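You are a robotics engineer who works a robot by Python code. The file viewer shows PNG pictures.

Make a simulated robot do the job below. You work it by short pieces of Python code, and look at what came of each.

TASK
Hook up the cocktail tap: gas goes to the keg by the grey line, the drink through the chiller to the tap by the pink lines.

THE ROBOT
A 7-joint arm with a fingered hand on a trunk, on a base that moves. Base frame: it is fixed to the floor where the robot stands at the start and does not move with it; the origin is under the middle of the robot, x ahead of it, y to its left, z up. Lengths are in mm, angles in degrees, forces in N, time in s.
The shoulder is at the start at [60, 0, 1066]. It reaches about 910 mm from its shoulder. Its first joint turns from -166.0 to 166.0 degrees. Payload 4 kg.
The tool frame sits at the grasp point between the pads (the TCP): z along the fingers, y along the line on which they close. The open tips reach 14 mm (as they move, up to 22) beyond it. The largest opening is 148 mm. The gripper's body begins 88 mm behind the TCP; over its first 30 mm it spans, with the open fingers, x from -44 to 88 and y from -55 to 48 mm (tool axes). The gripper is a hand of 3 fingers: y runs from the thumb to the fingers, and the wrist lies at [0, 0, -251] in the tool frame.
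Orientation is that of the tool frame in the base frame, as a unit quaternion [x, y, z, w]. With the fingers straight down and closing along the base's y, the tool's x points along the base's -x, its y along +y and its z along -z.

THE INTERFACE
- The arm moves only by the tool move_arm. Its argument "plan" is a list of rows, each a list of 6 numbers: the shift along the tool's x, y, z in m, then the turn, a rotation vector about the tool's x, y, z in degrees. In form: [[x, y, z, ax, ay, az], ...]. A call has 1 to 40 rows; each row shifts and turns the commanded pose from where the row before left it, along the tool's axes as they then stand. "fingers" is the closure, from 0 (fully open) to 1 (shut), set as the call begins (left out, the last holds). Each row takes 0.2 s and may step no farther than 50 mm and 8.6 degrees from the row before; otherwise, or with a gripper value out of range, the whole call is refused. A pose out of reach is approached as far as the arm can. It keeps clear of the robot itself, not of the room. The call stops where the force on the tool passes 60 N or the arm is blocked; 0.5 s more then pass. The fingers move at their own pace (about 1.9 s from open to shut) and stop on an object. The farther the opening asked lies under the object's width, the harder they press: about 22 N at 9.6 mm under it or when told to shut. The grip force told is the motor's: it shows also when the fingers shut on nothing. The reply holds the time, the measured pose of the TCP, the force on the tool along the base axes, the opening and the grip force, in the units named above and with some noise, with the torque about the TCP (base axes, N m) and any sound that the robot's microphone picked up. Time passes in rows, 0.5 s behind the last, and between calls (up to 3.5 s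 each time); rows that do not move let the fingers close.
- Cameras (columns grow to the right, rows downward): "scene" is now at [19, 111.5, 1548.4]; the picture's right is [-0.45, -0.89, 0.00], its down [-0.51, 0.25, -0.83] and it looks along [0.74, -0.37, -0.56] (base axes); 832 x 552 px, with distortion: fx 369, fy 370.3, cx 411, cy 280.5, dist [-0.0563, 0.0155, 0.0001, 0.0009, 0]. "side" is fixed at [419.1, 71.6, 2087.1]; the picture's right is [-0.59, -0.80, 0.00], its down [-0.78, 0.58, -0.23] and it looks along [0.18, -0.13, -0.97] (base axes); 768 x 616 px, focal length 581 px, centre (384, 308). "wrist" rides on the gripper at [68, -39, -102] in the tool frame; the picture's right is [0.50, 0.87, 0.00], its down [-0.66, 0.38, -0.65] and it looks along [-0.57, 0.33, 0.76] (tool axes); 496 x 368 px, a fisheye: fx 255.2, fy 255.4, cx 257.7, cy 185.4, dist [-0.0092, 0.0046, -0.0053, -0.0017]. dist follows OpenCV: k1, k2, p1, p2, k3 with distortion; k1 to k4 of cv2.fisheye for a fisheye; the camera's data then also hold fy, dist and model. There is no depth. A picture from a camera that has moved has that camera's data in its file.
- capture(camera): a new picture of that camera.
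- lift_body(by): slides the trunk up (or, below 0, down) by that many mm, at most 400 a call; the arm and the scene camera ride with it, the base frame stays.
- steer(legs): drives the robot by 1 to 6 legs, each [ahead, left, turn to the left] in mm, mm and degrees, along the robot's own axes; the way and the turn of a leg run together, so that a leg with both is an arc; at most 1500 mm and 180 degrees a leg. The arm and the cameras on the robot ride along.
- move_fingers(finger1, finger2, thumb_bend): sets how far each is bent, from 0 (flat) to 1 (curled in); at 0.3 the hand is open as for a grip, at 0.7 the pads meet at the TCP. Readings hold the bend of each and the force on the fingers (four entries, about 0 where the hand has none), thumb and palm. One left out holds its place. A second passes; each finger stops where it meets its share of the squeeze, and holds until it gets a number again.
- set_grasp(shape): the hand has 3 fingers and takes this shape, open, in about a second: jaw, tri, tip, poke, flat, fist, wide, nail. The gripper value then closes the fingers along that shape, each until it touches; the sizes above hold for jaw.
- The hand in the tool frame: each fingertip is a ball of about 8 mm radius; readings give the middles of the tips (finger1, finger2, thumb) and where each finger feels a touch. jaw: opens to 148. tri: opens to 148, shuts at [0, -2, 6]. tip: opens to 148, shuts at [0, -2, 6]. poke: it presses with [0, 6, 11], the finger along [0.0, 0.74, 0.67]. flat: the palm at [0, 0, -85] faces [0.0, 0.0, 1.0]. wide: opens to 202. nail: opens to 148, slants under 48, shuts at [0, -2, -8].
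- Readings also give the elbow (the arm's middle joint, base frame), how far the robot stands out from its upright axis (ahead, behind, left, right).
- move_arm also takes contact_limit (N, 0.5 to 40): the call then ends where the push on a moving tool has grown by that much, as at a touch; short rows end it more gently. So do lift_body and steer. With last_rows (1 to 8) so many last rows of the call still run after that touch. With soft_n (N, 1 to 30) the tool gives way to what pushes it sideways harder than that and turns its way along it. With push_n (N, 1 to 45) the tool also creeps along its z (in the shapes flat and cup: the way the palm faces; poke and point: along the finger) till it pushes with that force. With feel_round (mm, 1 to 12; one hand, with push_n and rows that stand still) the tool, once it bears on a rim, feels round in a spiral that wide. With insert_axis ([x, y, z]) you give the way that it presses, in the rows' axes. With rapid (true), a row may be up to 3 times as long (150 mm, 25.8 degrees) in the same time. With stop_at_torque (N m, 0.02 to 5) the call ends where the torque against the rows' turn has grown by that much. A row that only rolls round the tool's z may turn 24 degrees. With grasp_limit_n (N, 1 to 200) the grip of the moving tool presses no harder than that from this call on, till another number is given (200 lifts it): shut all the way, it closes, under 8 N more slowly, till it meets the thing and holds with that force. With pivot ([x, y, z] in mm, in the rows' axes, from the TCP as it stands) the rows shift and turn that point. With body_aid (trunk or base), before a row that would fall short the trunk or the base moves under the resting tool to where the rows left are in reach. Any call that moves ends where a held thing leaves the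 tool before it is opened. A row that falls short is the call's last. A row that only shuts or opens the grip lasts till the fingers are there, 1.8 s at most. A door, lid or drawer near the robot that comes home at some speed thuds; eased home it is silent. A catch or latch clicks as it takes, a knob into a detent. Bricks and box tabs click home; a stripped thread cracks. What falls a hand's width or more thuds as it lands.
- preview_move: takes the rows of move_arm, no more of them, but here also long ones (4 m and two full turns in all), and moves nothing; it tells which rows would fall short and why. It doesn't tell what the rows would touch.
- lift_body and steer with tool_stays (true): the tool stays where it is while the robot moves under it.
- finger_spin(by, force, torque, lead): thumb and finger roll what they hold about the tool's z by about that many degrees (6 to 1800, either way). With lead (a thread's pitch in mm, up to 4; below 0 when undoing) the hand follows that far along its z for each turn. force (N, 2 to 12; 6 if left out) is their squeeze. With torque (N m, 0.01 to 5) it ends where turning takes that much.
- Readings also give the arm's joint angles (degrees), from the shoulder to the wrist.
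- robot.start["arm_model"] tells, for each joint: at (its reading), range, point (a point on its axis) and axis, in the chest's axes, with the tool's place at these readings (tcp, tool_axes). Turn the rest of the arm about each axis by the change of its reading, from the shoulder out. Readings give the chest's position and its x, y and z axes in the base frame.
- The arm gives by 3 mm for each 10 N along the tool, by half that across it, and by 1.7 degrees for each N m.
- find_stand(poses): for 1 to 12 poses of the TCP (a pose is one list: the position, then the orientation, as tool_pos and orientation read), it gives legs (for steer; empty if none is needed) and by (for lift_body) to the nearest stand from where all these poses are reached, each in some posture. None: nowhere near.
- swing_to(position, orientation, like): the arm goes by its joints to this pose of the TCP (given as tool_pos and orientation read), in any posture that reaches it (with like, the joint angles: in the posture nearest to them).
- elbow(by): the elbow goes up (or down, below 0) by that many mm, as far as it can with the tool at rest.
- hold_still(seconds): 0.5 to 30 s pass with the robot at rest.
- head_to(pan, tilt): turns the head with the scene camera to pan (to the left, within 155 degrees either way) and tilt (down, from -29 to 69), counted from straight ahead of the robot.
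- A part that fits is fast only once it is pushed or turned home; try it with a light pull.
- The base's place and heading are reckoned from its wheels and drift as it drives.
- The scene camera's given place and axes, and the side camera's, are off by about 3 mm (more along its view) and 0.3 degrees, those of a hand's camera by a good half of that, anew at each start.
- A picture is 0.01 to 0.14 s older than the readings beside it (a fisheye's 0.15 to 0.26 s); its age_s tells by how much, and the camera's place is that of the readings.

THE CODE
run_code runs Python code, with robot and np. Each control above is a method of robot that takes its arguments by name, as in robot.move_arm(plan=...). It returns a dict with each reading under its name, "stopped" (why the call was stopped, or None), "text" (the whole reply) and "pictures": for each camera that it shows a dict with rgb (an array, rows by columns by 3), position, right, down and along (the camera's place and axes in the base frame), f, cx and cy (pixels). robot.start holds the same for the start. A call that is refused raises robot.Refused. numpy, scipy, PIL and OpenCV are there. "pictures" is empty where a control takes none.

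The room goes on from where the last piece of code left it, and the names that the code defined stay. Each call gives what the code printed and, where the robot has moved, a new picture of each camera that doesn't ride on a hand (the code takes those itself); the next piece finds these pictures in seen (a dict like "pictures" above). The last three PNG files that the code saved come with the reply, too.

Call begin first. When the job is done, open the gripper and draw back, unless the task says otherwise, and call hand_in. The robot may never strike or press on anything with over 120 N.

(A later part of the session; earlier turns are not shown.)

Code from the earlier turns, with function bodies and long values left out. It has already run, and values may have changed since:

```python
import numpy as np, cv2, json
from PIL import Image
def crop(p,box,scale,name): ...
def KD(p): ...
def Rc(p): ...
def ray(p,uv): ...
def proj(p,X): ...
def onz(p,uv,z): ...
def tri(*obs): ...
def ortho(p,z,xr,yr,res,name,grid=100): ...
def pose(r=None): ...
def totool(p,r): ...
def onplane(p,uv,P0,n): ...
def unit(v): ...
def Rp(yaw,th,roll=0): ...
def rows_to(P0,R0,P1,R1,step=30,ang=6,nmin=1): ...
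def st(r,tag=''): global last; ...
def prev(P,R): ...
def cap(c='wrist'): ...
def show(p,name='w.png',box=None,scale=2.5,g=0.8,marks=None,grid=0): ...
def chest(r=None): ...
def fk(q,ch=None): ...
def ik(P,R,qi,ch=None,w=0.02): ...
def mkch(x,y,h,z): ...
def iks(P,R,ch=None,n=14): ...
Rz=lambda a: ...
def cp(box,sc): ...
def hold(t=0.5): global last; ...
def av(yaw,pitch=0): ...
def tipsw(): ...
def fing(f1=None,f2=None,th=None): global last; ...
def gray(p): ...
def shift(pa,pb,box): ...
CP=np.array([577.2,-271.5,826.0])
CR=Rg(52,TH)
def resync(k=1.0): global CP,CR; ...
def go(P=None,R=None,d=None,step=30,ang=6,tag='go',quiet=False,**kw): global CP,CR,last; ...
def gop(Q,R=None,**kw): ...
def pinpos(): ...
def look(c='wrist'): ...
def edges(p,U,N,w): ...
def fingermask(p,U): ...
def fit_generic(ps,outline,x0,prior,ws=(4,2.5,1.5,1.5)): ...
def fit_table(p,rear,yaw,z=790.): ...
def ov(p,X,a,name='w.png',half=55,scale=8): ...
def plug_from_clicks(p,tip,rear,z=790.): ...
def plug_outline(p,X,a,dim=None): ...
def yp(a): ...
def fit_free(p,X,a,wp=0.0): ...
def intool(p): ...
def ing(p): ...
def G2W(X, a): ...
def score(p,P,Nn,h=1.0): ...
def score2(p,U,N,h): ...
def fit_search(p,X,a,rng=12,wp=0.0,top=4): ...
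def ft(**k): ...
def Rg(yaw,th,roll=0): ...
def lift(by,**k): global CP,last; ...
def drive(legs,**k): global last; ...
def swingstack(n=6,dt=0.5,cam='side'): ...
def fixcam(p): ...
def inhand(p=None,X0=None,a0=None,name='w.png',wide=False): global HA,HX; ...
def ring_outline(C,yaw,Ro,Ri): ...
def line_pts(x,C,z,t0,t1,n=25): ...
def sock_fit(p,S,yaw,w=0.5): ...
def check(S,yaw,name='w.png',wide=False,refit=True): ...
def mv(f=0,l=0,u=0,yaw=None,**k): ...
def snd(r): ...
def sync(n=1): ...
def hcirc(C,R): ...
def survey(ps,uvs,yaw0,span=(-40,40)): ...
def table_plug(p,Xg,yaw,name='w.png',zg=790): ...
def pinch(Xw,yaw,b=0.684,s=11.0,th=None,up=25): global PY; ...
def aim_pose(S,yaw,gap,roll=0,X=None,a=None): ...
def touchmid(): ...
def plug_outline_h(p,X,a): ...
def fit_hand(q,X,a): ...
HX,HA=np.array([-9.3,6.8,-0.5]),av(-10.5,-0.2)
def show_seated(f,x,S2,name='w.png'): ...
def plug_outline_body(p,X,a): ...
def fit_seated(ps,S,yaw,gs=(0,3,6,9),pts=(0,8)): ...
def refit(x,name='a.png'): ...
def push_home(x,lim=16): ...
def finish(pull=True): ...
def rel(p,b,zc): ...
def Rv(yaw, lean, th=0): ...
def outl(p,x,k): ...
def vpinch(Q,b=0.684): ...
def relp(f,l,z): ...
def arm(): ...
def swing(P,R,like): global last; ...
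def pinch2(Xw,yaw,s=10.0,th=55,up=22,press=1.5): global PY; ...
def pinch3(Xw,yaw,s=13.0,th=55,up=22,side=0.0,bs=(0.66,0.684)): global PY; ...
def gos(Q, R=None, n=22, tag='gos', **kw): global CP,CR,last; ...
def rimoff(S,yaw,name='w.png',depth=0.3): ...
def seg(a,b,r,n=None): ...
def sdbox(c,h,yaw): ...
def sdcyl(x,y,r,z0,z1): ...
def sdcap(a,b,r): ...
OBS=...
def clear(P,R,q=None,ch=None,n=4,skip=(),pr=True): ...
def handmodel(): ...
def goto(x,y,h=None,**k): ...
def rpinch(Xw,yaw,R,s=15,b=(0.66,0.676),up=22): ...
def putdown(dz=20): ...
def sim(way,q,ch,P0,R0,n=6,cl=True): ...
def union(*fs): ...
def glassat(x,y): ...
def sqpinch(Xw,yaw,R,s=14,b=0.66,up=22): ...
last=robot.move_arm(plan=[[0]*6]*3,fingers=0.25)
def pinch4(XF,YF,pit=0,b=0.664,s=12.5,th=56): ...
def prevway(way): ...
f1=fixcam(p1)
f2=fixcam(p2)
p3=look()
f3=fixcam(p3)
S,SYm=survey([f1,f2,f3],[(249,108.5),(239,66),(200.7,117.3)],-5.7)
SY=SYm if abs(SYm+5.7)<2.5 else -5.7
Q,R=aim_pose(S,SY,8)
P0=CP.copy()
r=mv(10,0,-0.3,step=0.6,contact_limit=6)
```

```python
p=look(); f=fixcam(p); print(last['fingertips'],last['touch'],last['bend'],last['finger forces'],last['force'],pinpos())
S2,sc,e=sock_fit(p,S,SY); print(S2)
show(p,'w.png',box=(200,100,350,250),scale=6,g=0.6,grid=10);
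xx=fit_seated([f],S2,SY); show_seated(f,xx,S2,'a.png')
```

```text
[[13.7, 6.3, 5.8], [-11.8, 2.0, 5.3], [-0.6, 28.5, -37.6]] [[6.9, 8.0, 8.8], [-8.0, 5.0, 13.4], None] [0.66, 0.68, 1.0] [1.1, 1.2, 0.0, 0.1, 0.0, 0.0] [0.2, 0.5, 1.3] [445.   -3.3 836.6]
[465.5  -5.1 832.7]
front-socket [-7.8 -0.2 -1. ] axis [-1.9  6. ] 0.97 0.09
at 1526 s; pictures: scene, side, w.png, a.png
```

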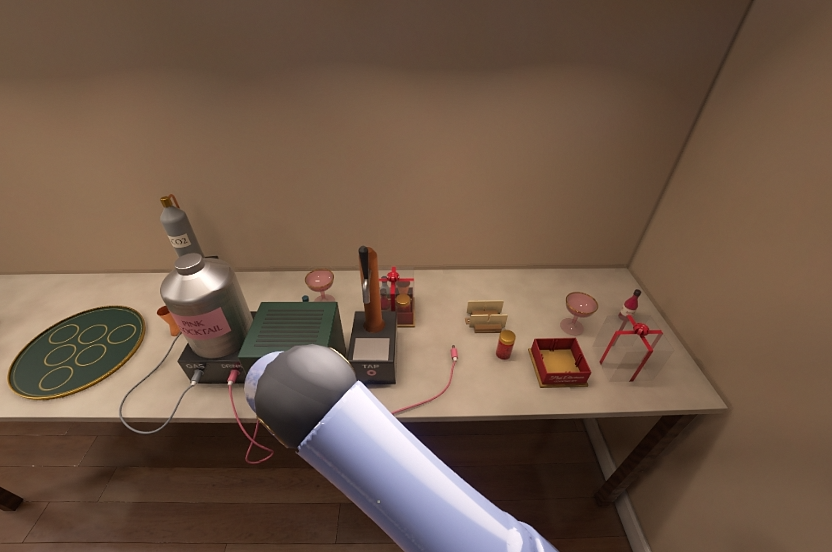

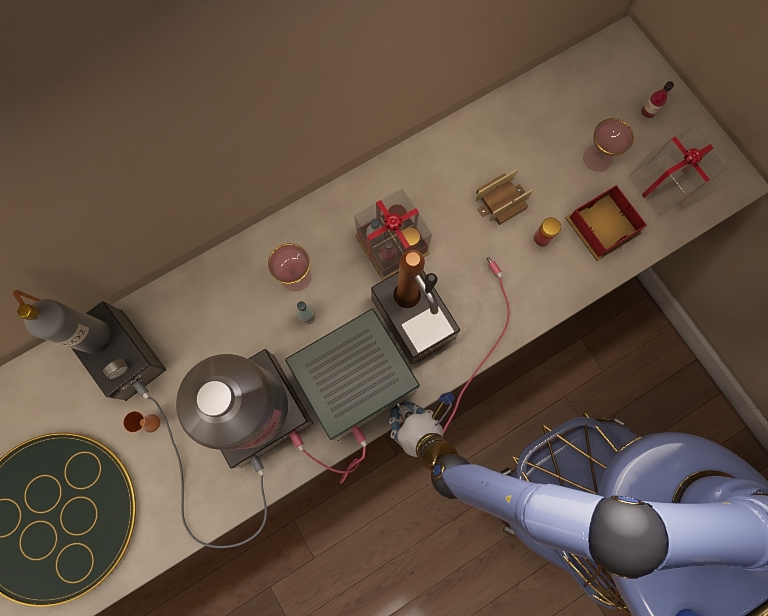

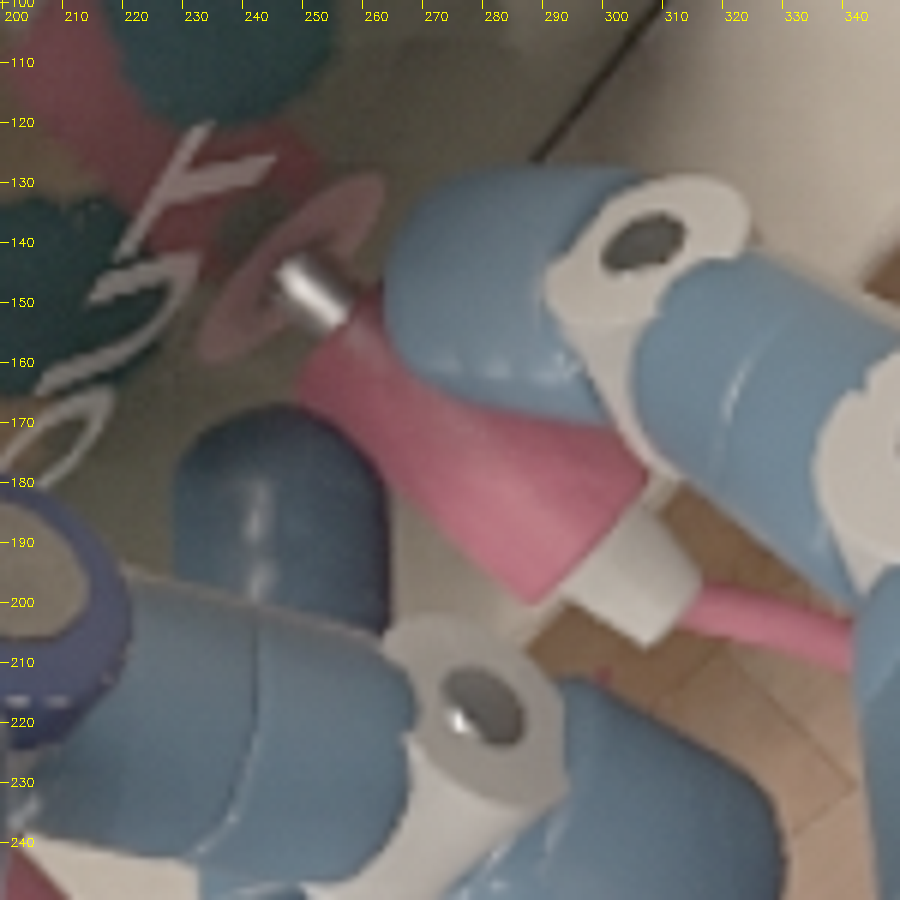

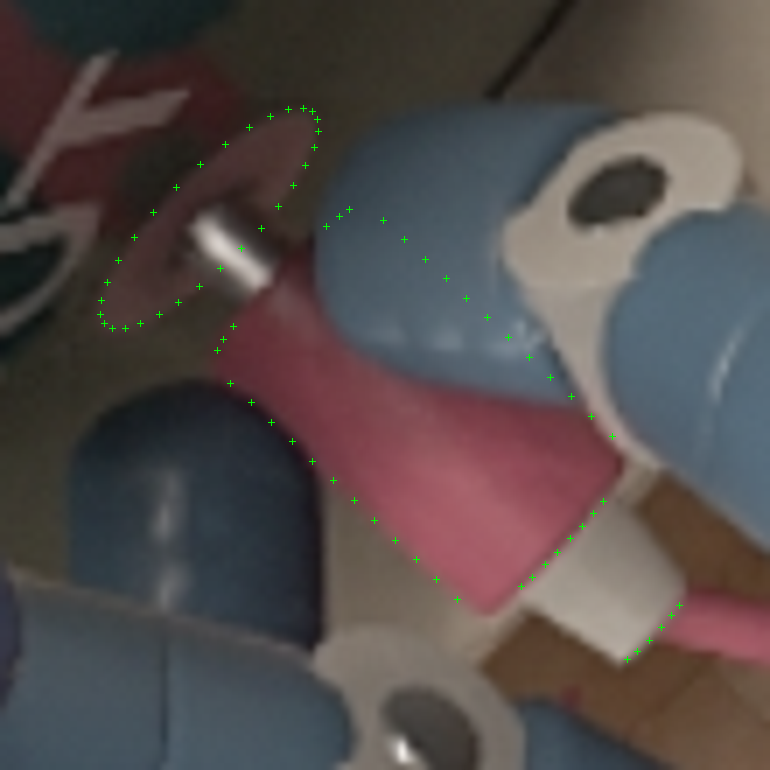

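```python
print(xx)
fing(0.61,0.61,None)
gop(xx[:3]-10*av(SY)+[0,0,2.5],Rp(SY,56),step=3,ang=2.5,contact_limit=3); print(last['joint angles'])
xx,S2=refit(None,'a.png'); print(xx,S2)
```

```text
[428.2  -0.3 828.6  -8.    6. ]
fing [0.61, 0.61, 0.99] [[20.9, 12.6, 4.9], [-21.9, 12.4, 6.4], [-0.6, 28.5, -37.6]] ff [0.0, 0.0, 0.0, 0.0, 0.0, 0.1] grip 0.1 F [0.2, -0.4, -0.4]
go P [416.3, 0.5, 840.2] err [-2.1 -0.3 -1.9] [0.1 0.2 0.2] F [0.0, -0.3, -0.1] ff [0.0, 0.0, 0.0, 0.0, 0.0, 0.0] stop None
[-80.4, 64.3, -24.4, 102.7, -99.5, 30.7, -12.3]
front-socket [-8.3 -0.5 -0.2] axis [1.  4.6] 1.59 0.17
[426.4  -2.5 831.   -5.1   4.6] [464.5  -5.6 833.6]
at 1530 s; pictures: scene, side, a.png
```

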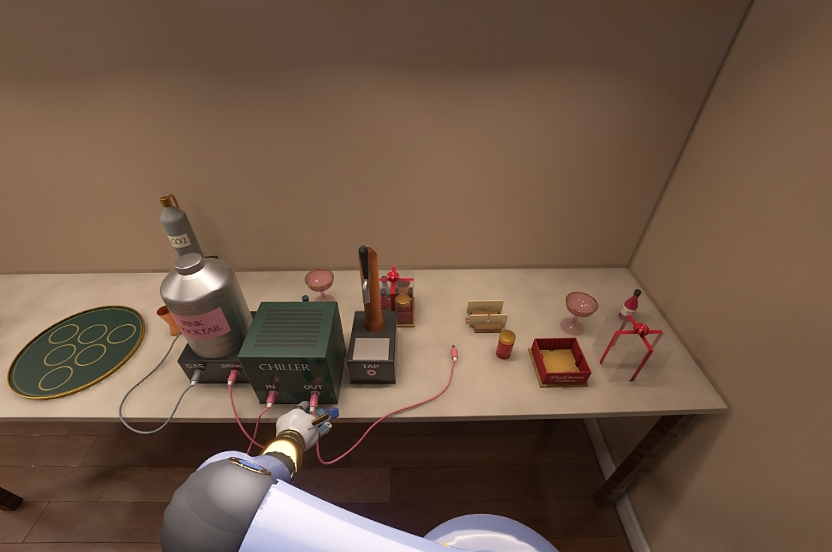

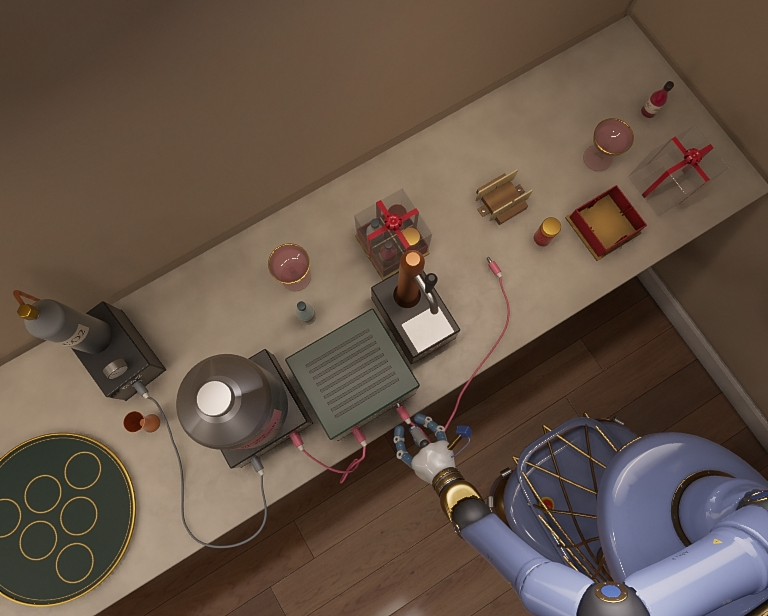

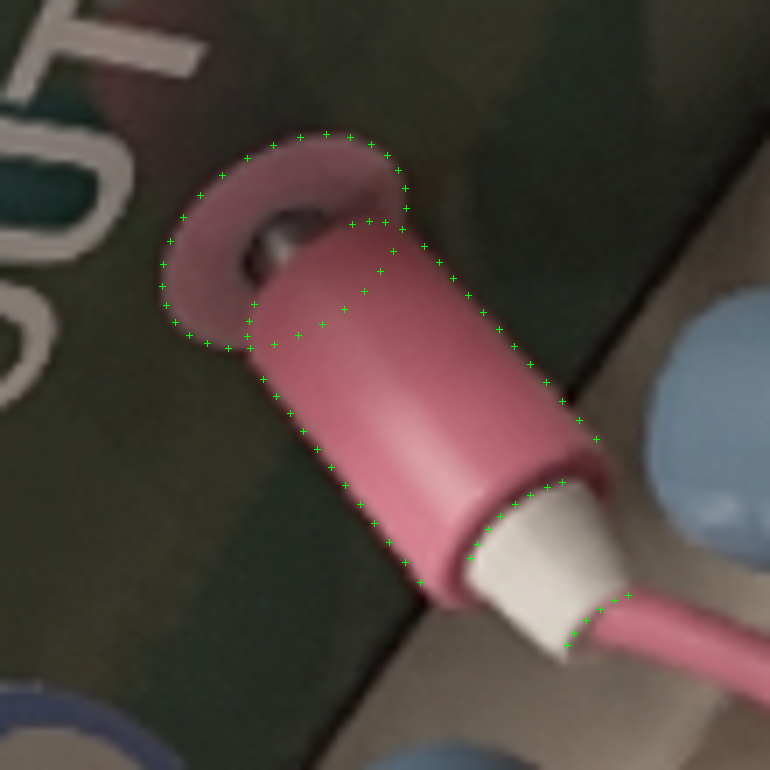

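```python
push_home(xx,lim=20)
```

```text
fing [0.69, 0.69, 1.0] [[9.0, 3.6, 6.5], [-9.2, 4.0, 6.1], [-0.4, 26.6, -40.9]] ff [9.8, 10.2, 0.1, 0.0, 0.1, 0.0] grip 10.1 F [-1.8, 0.5, 0.3]
[[5.7, 6.9, 14.0], [-4.8, 6.5, 14.1], None]
go P [418.7, -0.2, 841.2] err [-13.9   3.   -3.3] [0.2 1.1 0.4] F [-10.8, 0.9, -0.6] ff [9.2, 7.3, 0.1, 0.0, 0.0, 0.0] stop stopped in row 27: the force on the tool changed by as much as was asked; the commanded pose now lies on the row's line, as far along as the tool got
[ 1.9  1.5 -1.8]
[[8.7, 1.6, 5.3], [-9.6, 0.7, 5.7], [-0.1, 28.0, -38.8]] [[7.1, 1.7, 14.0], [-6.6, 3.0, 14.1], None]
[-9.8, 1.4, -0.4]
at 1540 s; pictures: scene, side, w.png
```

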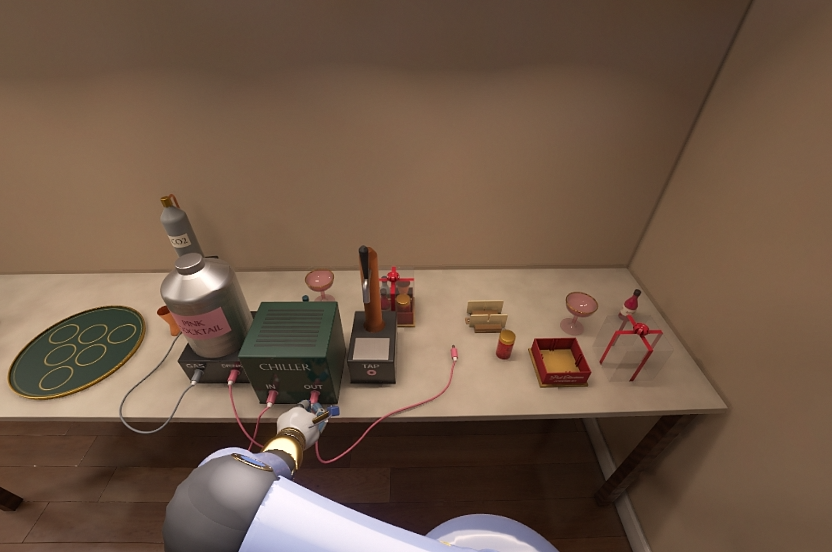

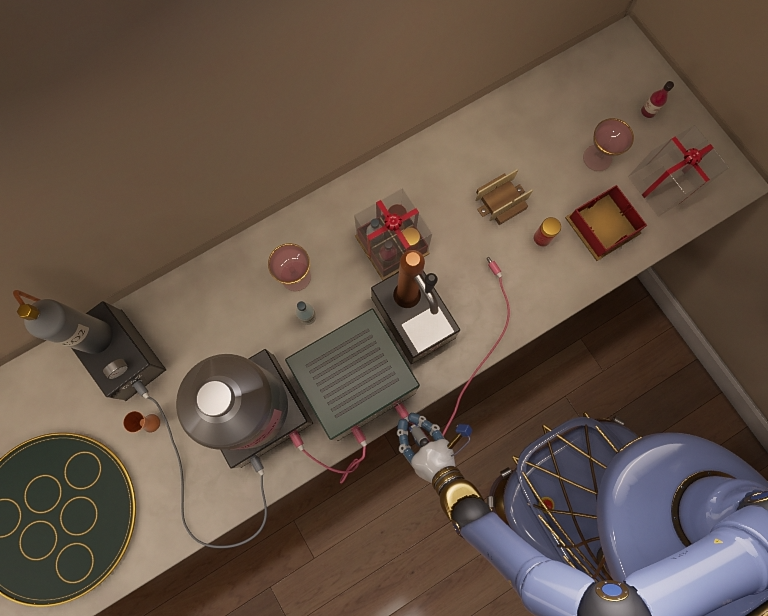

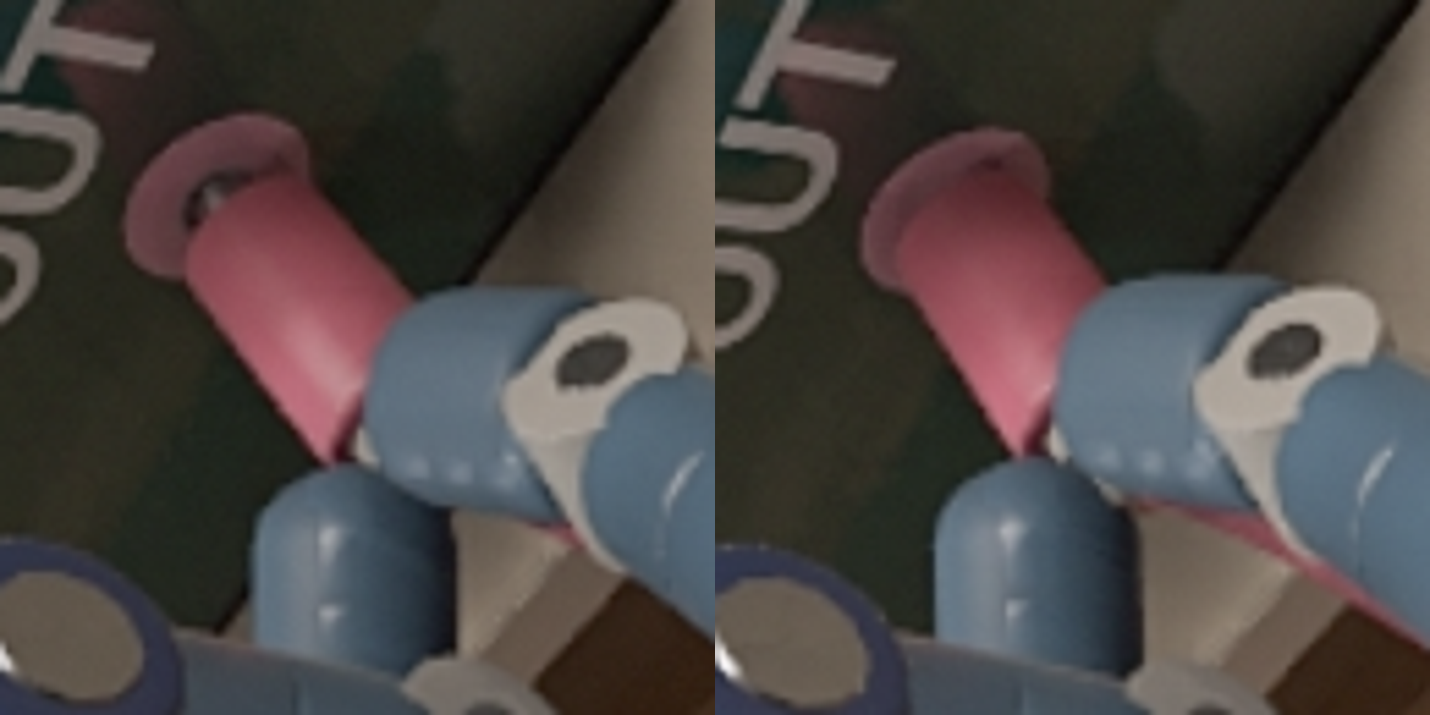

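```python
xx,S2=refit(None,None)
P0=CP.copy()
r=mv(18,0,1.5,step=0.6,contact_limit=20); print((CP-P0)@Rz(SY)); snd(r); print(last['fingertips'],last.get('touch'))
xx,S2=refit(None,'a.png'); print(last['force']); snd(last)
```

```text
front-socket [-3.8 -0.2  0.6] axis [ 2.8 -4.3] 1.03 0.07
go P [423.4, -0.2, 845.3] err [-13.2   1.9   2.6] [ 0.   0.1 -0.2] F [-10.2, 1.8, 0.3] ff [7.6, 7.3, 0.0, 0.0, 0.0, 0.1] stop stopped in row 29: the force on the tool changed by as much as was asked; the commanded pose now lies on the row's line, as far along as the tool got
[4.7 0.5 4.1]
SOUND ['heard: snap']
[[9.1, 4.5, 7.0], [-8.9, 5.3, 6.9], [0.6, 27.0, -41.8]] [[6.8, 6.4, 13.9], [-5.5, 6.7, 14.9], None]
front-socket [-2.6 -2.6  4.4] axis [-5.9  7.6] 0.97 0.05
[-9.7, 0.7, -4.7]
at 1547 s; pictures: scene, side, a.png
```

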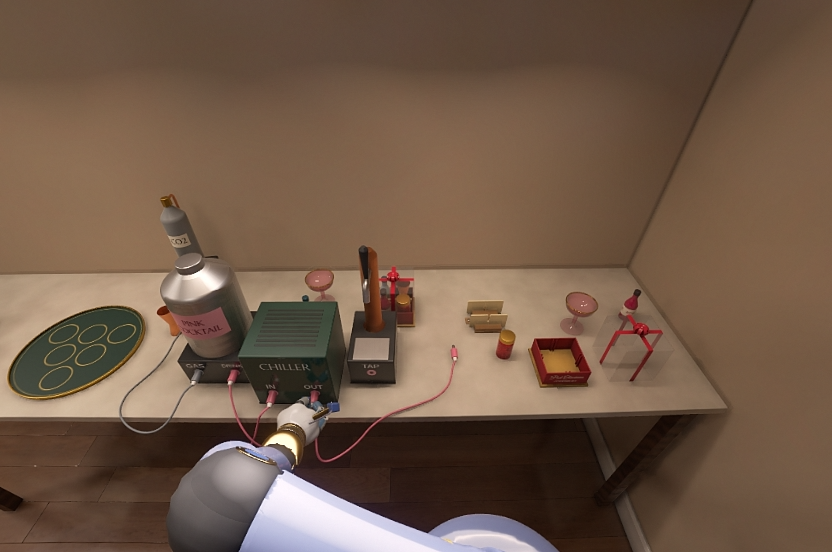

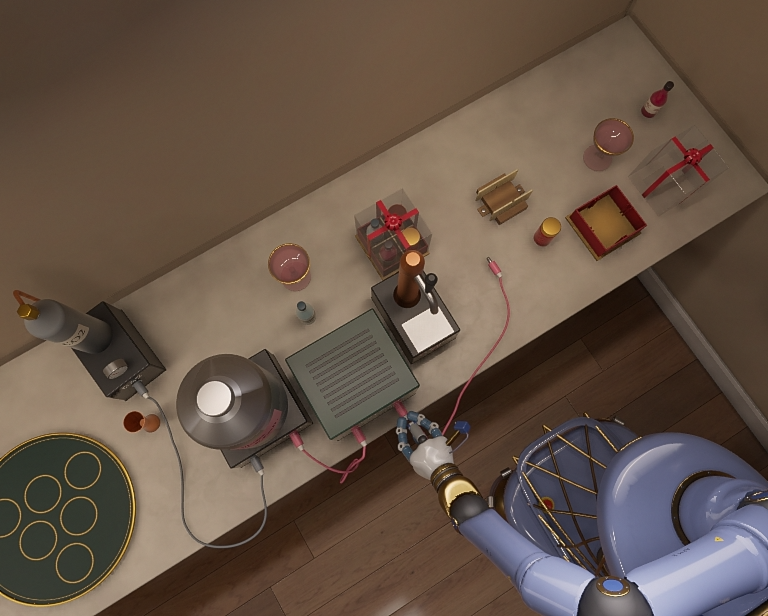

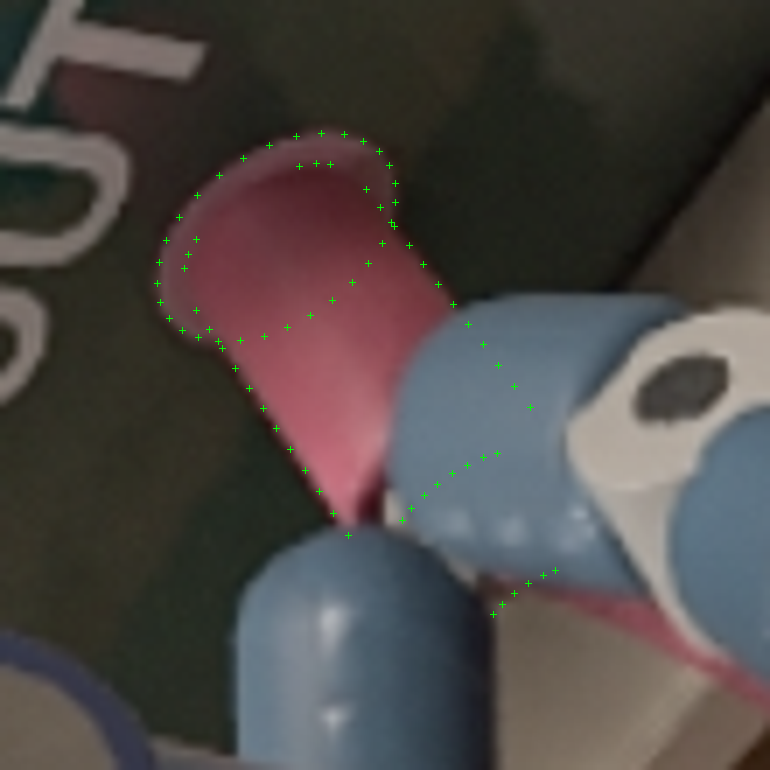

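```python
mv(-1,0,-2,step=1,quiet=True)
xx,S2=finish(); print(xx,S2,last['joint angles'])
```

```text
go P [420.9, -0.9, 845.3] err [ 4.5 -1.4  2. ] [-0.1 -0.5 -0.1] F [0.4, -1.0, 4.2] ff [5.3, 2.3, 0.0, 0.1, 0.0, 0.1] stop stopped in row 7: the held thing left the tool; the commanded pose is now the measured one
relaxed [0.4, -1.0, 4.2]
fing [0.6, 0.6, 1.0] [[21.5, 12.6, 5.7], [-23.2, 12.9, 6.5], [1.1, 28.0, -38.1]] ff [0.1, 0.1, 0.0, 0.0, 0.1, 0.0] grip 0.0 F [0.6, -0.1, 0.6]
fing [0.66, 0.66, 1.0] [[13.2, 6.5, 5.7], [-13.9, 7.5, 6.6], [1.1, 28.0, -38.1]] ff [5.4, 5.2, 0.1, 0.0, 0.0, 0.0] grip 5.7 F [0.2, 0.3, 1.0]
go P [435.9, -0.8, 843.3] err [ 0.5  1.3 -0.4] [ 0.  -0.2 -0.1] F [3.2, -2.0, 0.2] ff [5.2, 4.3, 0.0, 0.0, 0.0, 0.1] stop None
pull [ 3.3 -0.8  0.4] before [0.2 0.3 1. ]
fing [0.6, 0.6, 1.0] [[23.3, 12.5, 6.3], [-23.2, 12.4, 6.5], [0.2, 27.6, -38.5]] ff [0.1, 0.0, 0.0, 0.0, 0.0, 0.1] grip 0.0 F [0.2, 0.4, 0.3]
front-socket [-1.5 -0.6  1.6] axis [-0.4 -0.5] 1.53 0.04
[432.3  -2.2 833.   -6.5  -0.5] [463.6  -5.2 831.2] [-80.4, 60.8, -23.8, 104.8, -98.5, 30.9, -14.8]
at 1563 s; pictures: scene, side, w.png
```

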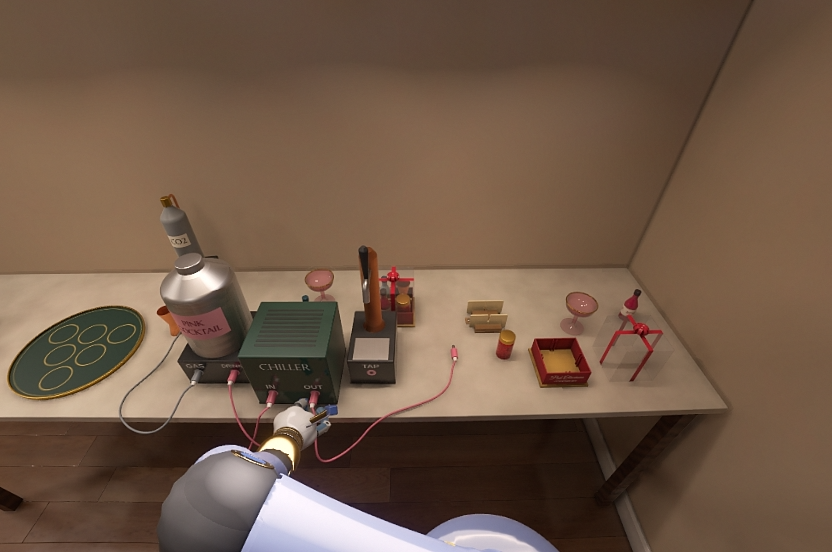

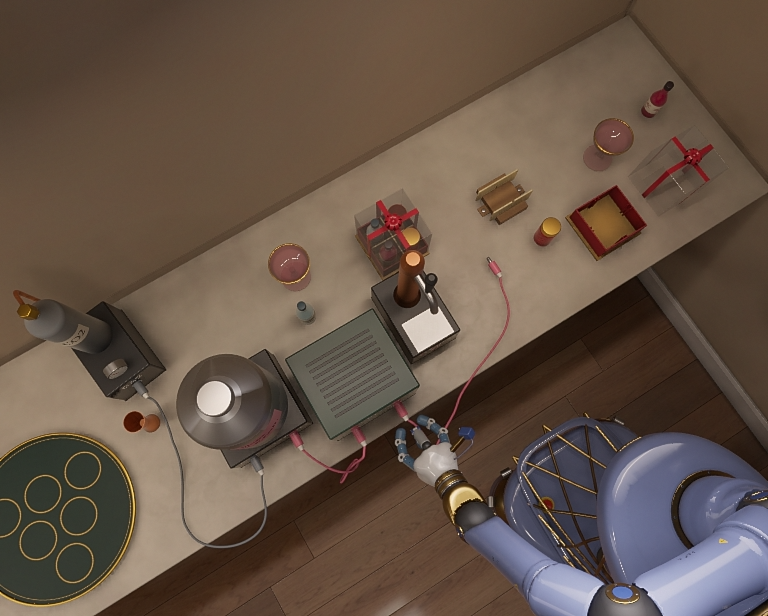

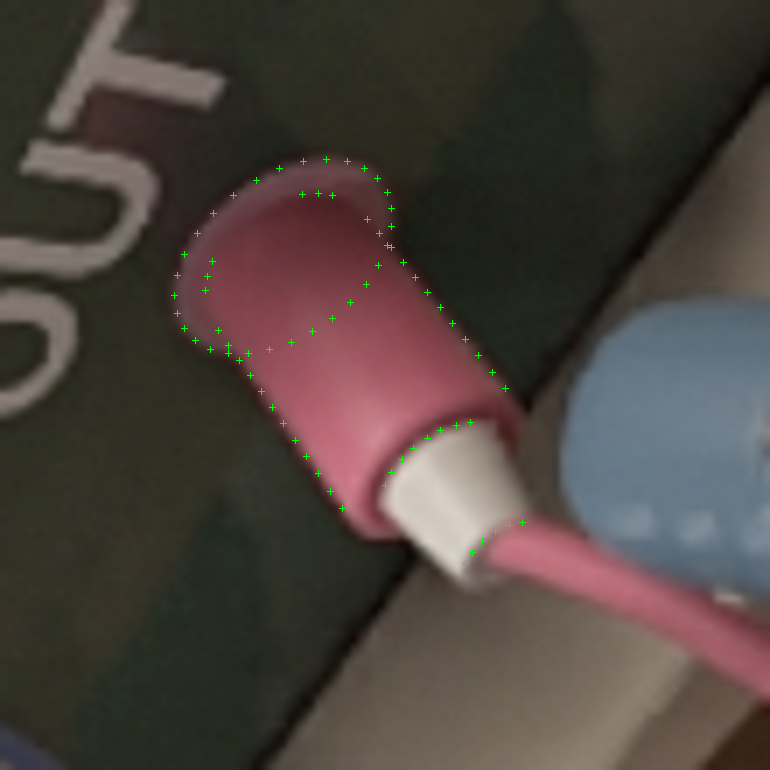

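```python
p=look(); show(p,'w.png',scale=2.4,grid=20)
show(cap('side'),'a.png',box=(370,380,500,490),scale=7);
show(cap('scene'),'b.png',box=(250,370,400,490),scale=6); print(last['finger forces'],last['touch'])
```

```text
Traceback (most recent call last):
  File "code223", line 3, in <module>
    show(cap('scene'),'b.png',box=(250,370,400,490),scale=6); print(last['finger forces'],last['touch'])
                                                                                          ~~~~^^^^^^^^^
KeyError: 'touch'
at 1564 s; pictures: scene, side, w.png, a.png, b.png
```

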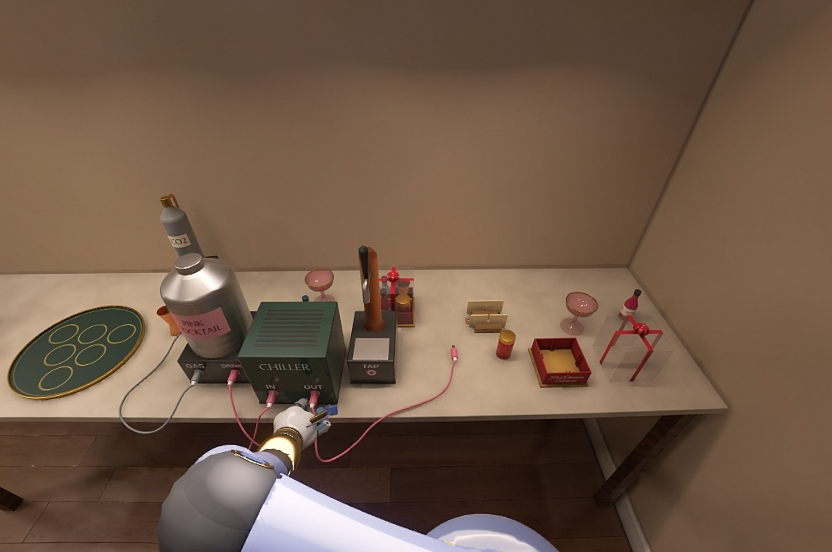

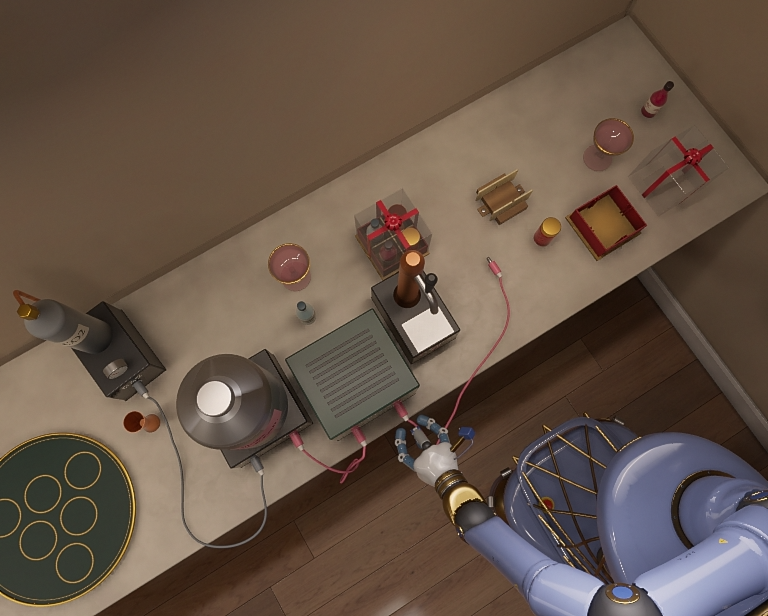

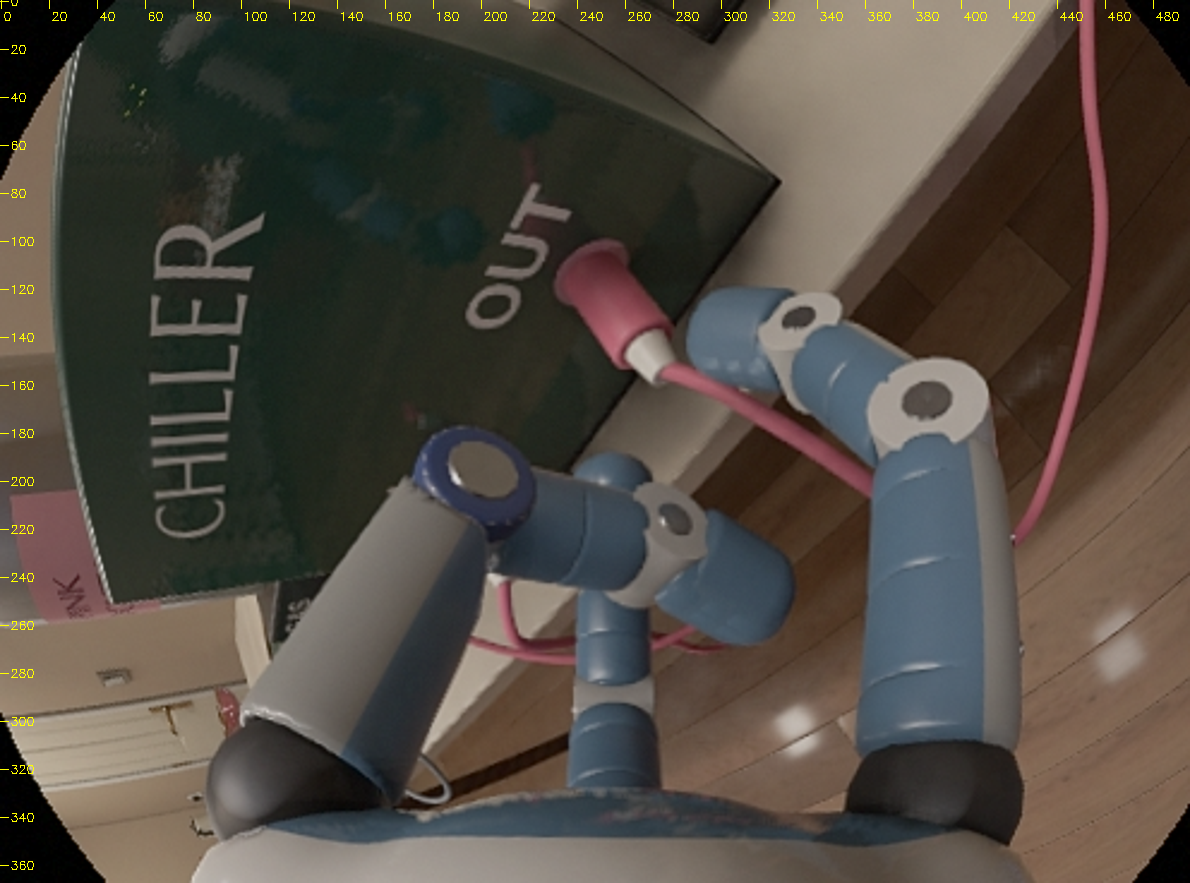

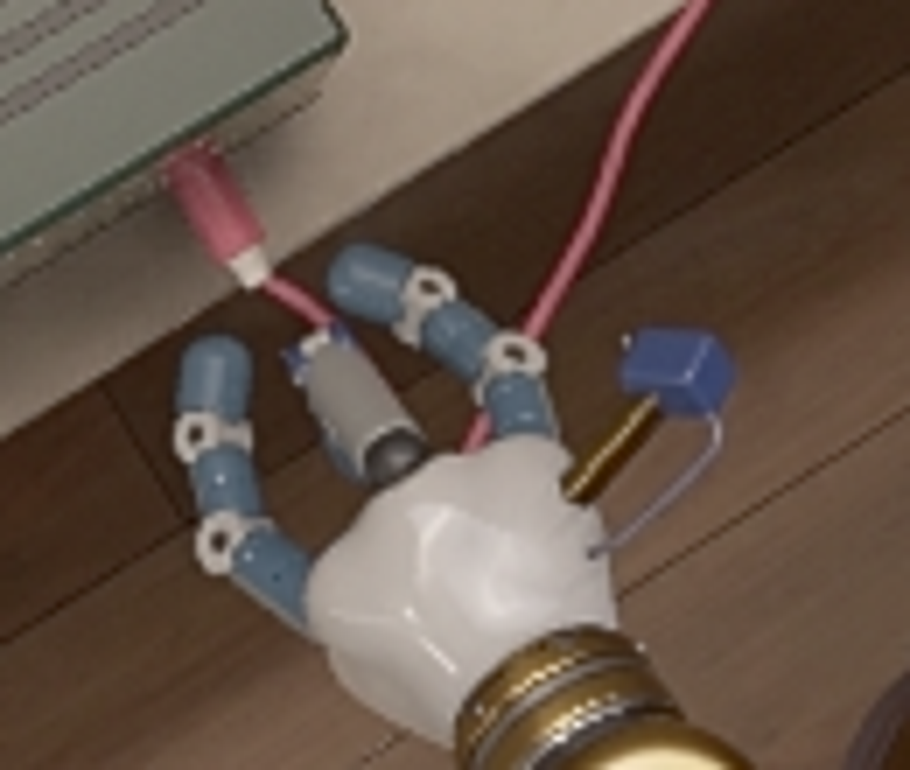

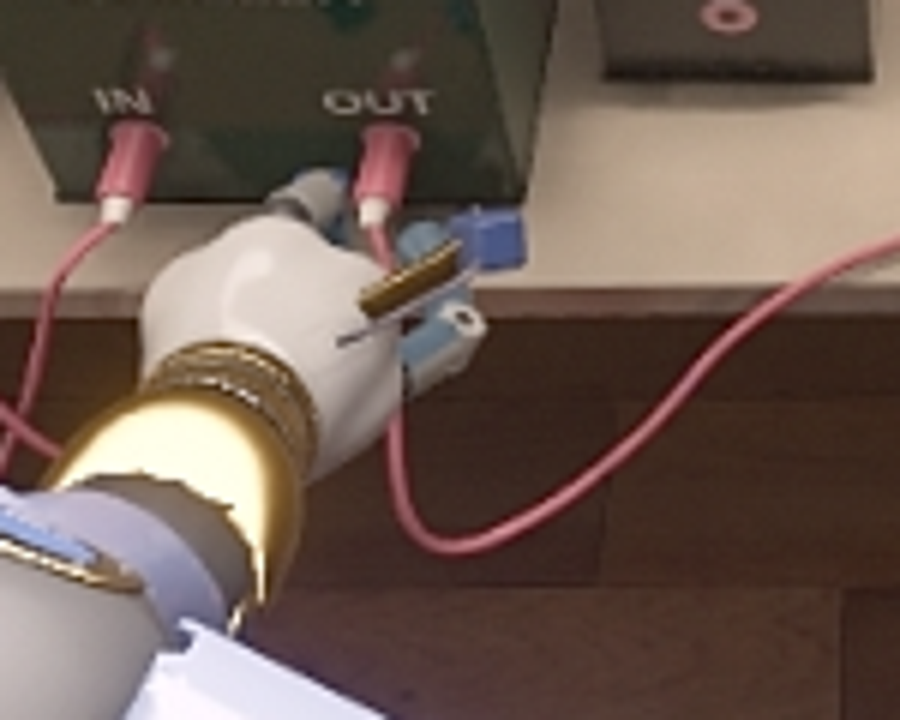

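```python
mv(-12,0,70,step=12,contact_limit=4)
ps=cap('side'); pc=cap('scene')
a=show(ps,None,box=(474,247,514,287),scale=12,grid=5); b=show(pc,None,box=(435,335,475,375),scale=12,grid=5)
Image.fromarray(np.hstack([a,b])).save('a.png')
way=[([400,-150,960],Rp(-4,56)),([450,-372,930],Rp(-3,56)),([565,-384,815],Rp(-3,56)),([595,-372,790],Rp(-3,56)),([560,-350,850],Rp(-3,56)),([440,-250,870],Rp(-3,52)),([460,-143,833],Rp(-5,50))]
prevway(way)
sim(way,np.array(last['joint angles']),chest(),CP,CR);
```

```text
go P [399.2, 2.3, 926.8] err [-0.1  0.3 -0.5] [ 0.  0. -0.] F [-0.5, -0.1, 1.0] ff [0.1, 0.0, 0.0, 0.0, 0.0, 0.0] stop None
every row is in reach
fingertips at the last pose, as now bent (base frame): [[455.0, -166.0, 830.0], [459.0, -120.0, 830.0], [413.0, -139.0, 848.0]]
[ 400 -150  960] [ -81.  113.   25.  147. -164.   46.   82.] 26.2 el [ 121. -213. 1413.] wr [ 209. -107. 1118.] d 343.0   f2-chiller 49, f1-chiller 65, thumb-chiller 74
[ 450 -372  930] [   2.  118.   73.  145. -164.   31.   31.] 97.6 el [ 114. -475. 1406.] wr [ 303. -340. 1179.] d 354.0   f2-chiller 108, f1-tapbase 128, f2-tapbase 128
[ 565 -384  815] [ -40.  118.   26.  129. -164.   11.   44.] 159.7 el [ 177. -359. 1396.] wr [ 381. -336. 1143.] d 430.0   f1-apron 28, f2-apron 28, thumb-counter 34
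[ 595 -372  790] [ -43.  118.   23.  128. -164.   10.   46.] 185.8 el [ 179. -347. 1396.] wr [ 384. -326. 1144.] d 433.0   f1-apron 3, f2-apron 3, thumb-counter 9
[ 560 -350  850] [ -44.  118.   26.  128. -164.   15.   48.] 129.8 el [ 179. -342. 1396.] wr [ 381. -303. 1144.] d 431.0   f1-apron 13, f2-apron 13, thumb-counter 19
[ 440 -250  870] [ -63.  118.   28.  142. -164.   35.   68.] 83.3 el [ 169. -266. 1396.] wr [ 279. -177. 1103.] d 365.0   f2-tapbase 60, f1-apron 76, f2-apron 76
[ 460 -143  833] [ -79.  118.   18.  140. -164.   28.   77.] 90.6 el [ 146. -213. 1396.] wr [ 267. -128. 1106.] d 378.0   f2-chiller 44, f1-apron 46, f2-apron 46
at 1567 s; pictures: scene, side, a.png
```

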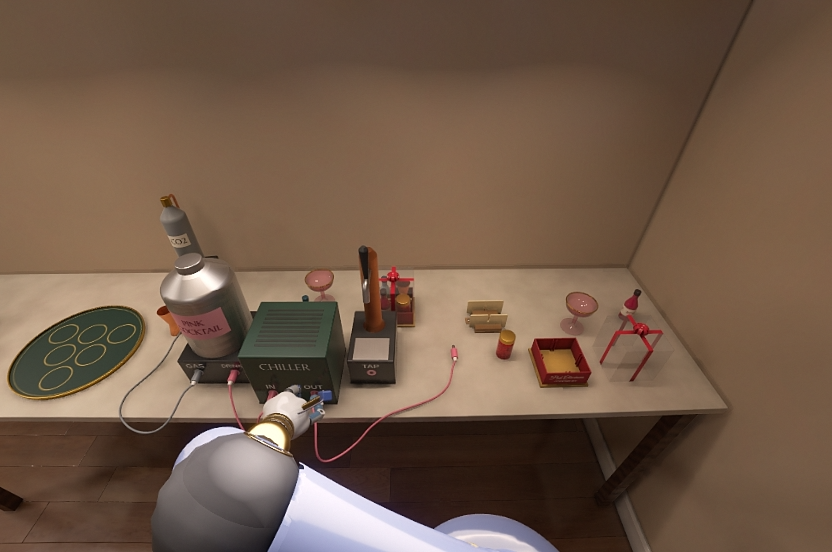

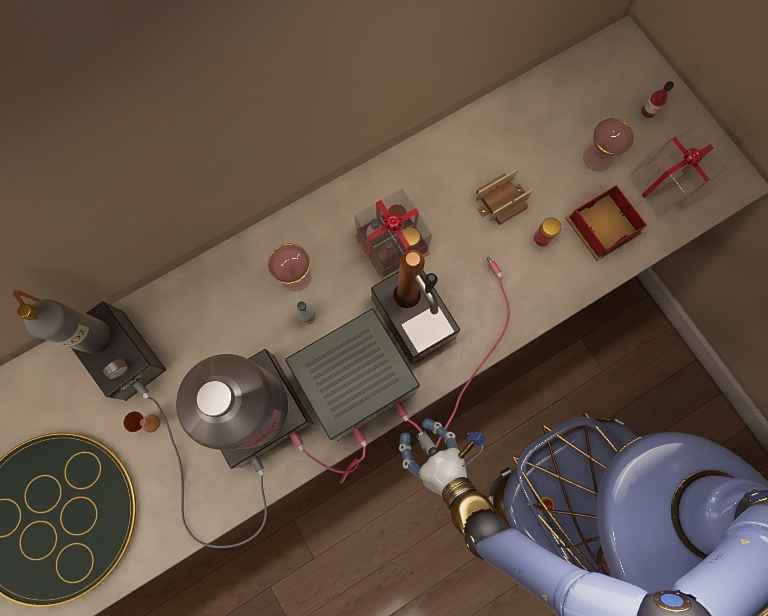

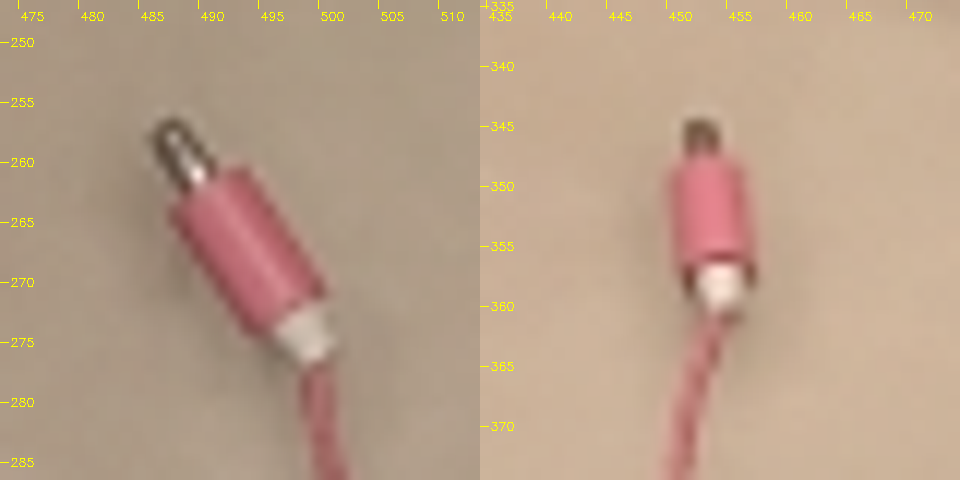

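```python
Xr=onz(ps,(497.5,273),790); Xt=onz(ps,(487,256.5),790); YF=yp(unit(Xt-Xr))[0]; print(Xr,Xt,YF)
Xr2=onz(pc,(454,357.8),790); print(Xr2)
gop([400,-150,950],Rp(-4,56),step=25); print(last['joint angles'])
gop([450,-372,920],Rp(YF,56),step=25); print(last['joint angles'],last['elbow'],last['chest position'])
Qv=Xr-16*av(YF)-12*av(YF+90)+[0,0,25]
prevway([(Qv+[-10,0,25],Rp(YF,56)),(Qv,Rp(YF,56)),(Xr+12*av(YF),Rp(YF,56))])
```

```text
[ 573.  -369.9  790. ] [ 619.  -375.5  790. ] -6.866489738057557
[ 567.1 -376.3  790. ]
go P [397.9, -151.3, 959.9] err [-2.3 -1.3 -1.1] [ 0.2 -0.1 -0. ] F [0.0, 0.1, -0.3] ff [0.0, 0.1, 0.0, 0.0, 0.1, 0.0] stop None
[-71.7, 36.2, -27.9, 136.4, -136.6, 37.3, 5.6]
go P [450.0, -372.6, 933.0] err [-0.2 -0.6  2. ] [-0.2  0.  -0.1] F [0.1, 0.2, 0.0] ff [0.0, 0.0, 0.0, 0.0, 0.0, 0.1] stop None
[36.5, 48.4, 43.4, 138.7, -163.7, 57.4, -37.4] [165.5, -498.2, 1352.3] [-107.0, -325.1, 1145.6]
would fall short: row 1, 2, 3 (row 1: joint 5 at its end (1 is at the shoulder); short by 18.0 mm and 0.0 degrees; another posture of the arm reaches the last pose; with body_aid the robot looks for a place from which the rows are in reach)
fingertips at the last pose, as now bent (base frame): [[580.0, -394.0, 787.0], [585.0, -349.0, 787.0], [537.0, -366.0, 800.0]]
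at 1572 s; pictures: scene, side
```

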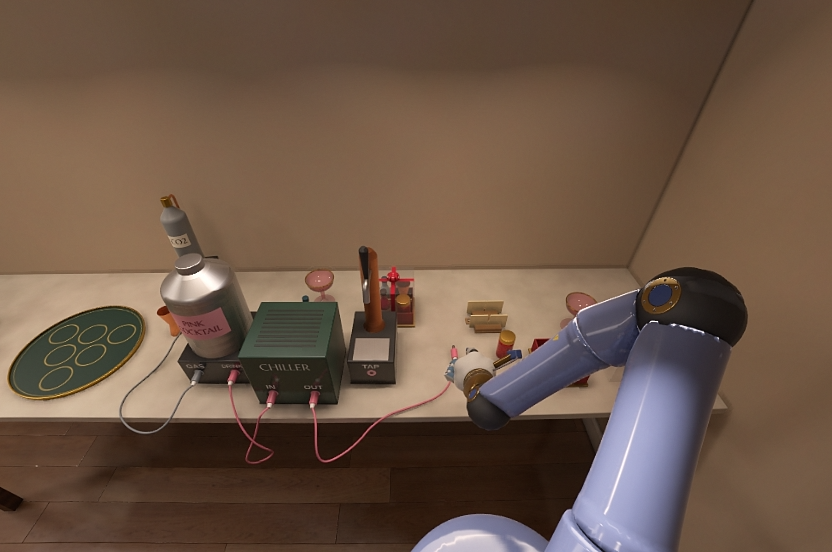

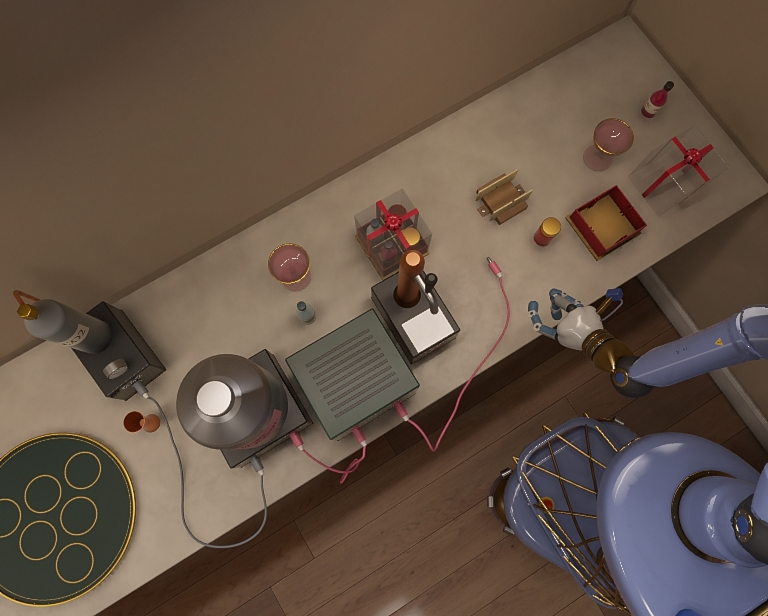

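```python
print(last['stands out'],last['robot x, y, heading'],last['trunk travel left (down, up)'])
print([ (j['range']) for j in robot.start['arm_model']['joints']] if 'joints' in robot.start['arm_model'] else robot.start['arm_model'])
for k,v in (OBS.items() if isinstance(OBS,dict) else enumerate(OBS)): print(k,v)
pc=cap('scene')
print('wall foot',onz(pc,(590,420),0),onz(pc,(640,545),0),'leg',onz(pc,(600,500),0))
ps=cap('side'); print('wall foot',onz(ps,(640,280),0),onz(ps,(760,430),0))
```

```text
[571.0, 323.0, 329.0, 322.0] [-108.6, -327.5, -6.9] [-581.0, 9.0]
{'at': [-16.1, -24.71, -53.66, 107.02, -19.69, 88.35, -124.29], 'range': [[-164.0, 164.0], [-84.0, 118.0], [-147.0, 147.0], [2.0, 147.0], [-164.0, 164.0], [-115.0, 115.0], [-172.0, 172.0]], 'point': [[60.0, 0.0, -161.7], [60.1, 0.0, 0.2], [19.5, -11.7, 91.9], [-48.1, -61.8, 315.0], [31.2, -130.9, 346.4], [212.8, -254.8, 340.0], [212.8, -254.8, 270.0]], 'axis': [[-0.0001, 0.0, -1.0], [-0.2773, 0.9608, 0.0], [-0.4016, -0.1159, 0.9084], [0.5387, 0.7722, 0.3368], [0.8257, -0.5634, -0.029], [0.5636, 0.826, 0.0], [-0.0001, 0.0001, -1.0]], 'slides': [False, False, False, False, False, False, False], 'tcp': [212.8, -254.8, 89.3], 'tool_axes': [[-1.0, 0.0002, 0.0001], [0.0002, 1.0, 0.0001], [-0.0001, 0.0001, -1.0]]}
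counter <function sdbox.<locals>.f at 0x7f15c120f100>
tapbase <function sdbox.<locals>.f at 0x7f15c120f380>
tower <function sdcyl.<locals>.f at 0x7f15c120eb60>
spout <function sdcap.<locals>.f at 0x7f15c120ee80>
spout2 <function sdcap.<locals>.f at 0x7f15c120eca0>
handle <function sdcap.<locals>.f at 0x7f15c120e2a0>
chiller <function sdbox.<locals>.f at 0x7f15c1270900>
kegbase <function sdbox.<locals>.f at 0x7f15c120ec00>
keg <function sdcyl.<locals>.f at 0x7f15c120da80>
gift <function union.<locals>.<lambda> at 0x7f15c15acb80>
glass <function union.<locals>.<lambda> at 0x7f15c10891c0>
mini <function union.<locals>.<lambda> at 0x7f15c15acf40>
gasbase <function sdbox.<locals>.f at 0x7f15c120f6a0>
gasbottle <function sdcyl.<locals>.f at 0x7f15c120ea20>
wall <function sdbox.<locals>.f at 0x7f15c15ad300>
cards <function sdbox.<locals>.f at 0x7f15c120db20>
shaker <function sdcyl.<locals>.f at 0x7f15c120dc60>
jigger <function sdcyl.<locals>.f at 0x7f15c120e480>
apron <function sdbox.<locals>.f at 0x7f15c12705e0>
loop <function sdcap.<locals>.f at 0x7f15c12709a0>
wall foot [  723.  -1134.2     0. ] [  213.5 -1080.6     0. ] leg [  383.  -1007.3     0. ]
wall foot [  330.1 -1049.6     0. ] [ -328.8 -1020.      0. ]
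at 1572 s; pictures: none, as the robot has not moved
```

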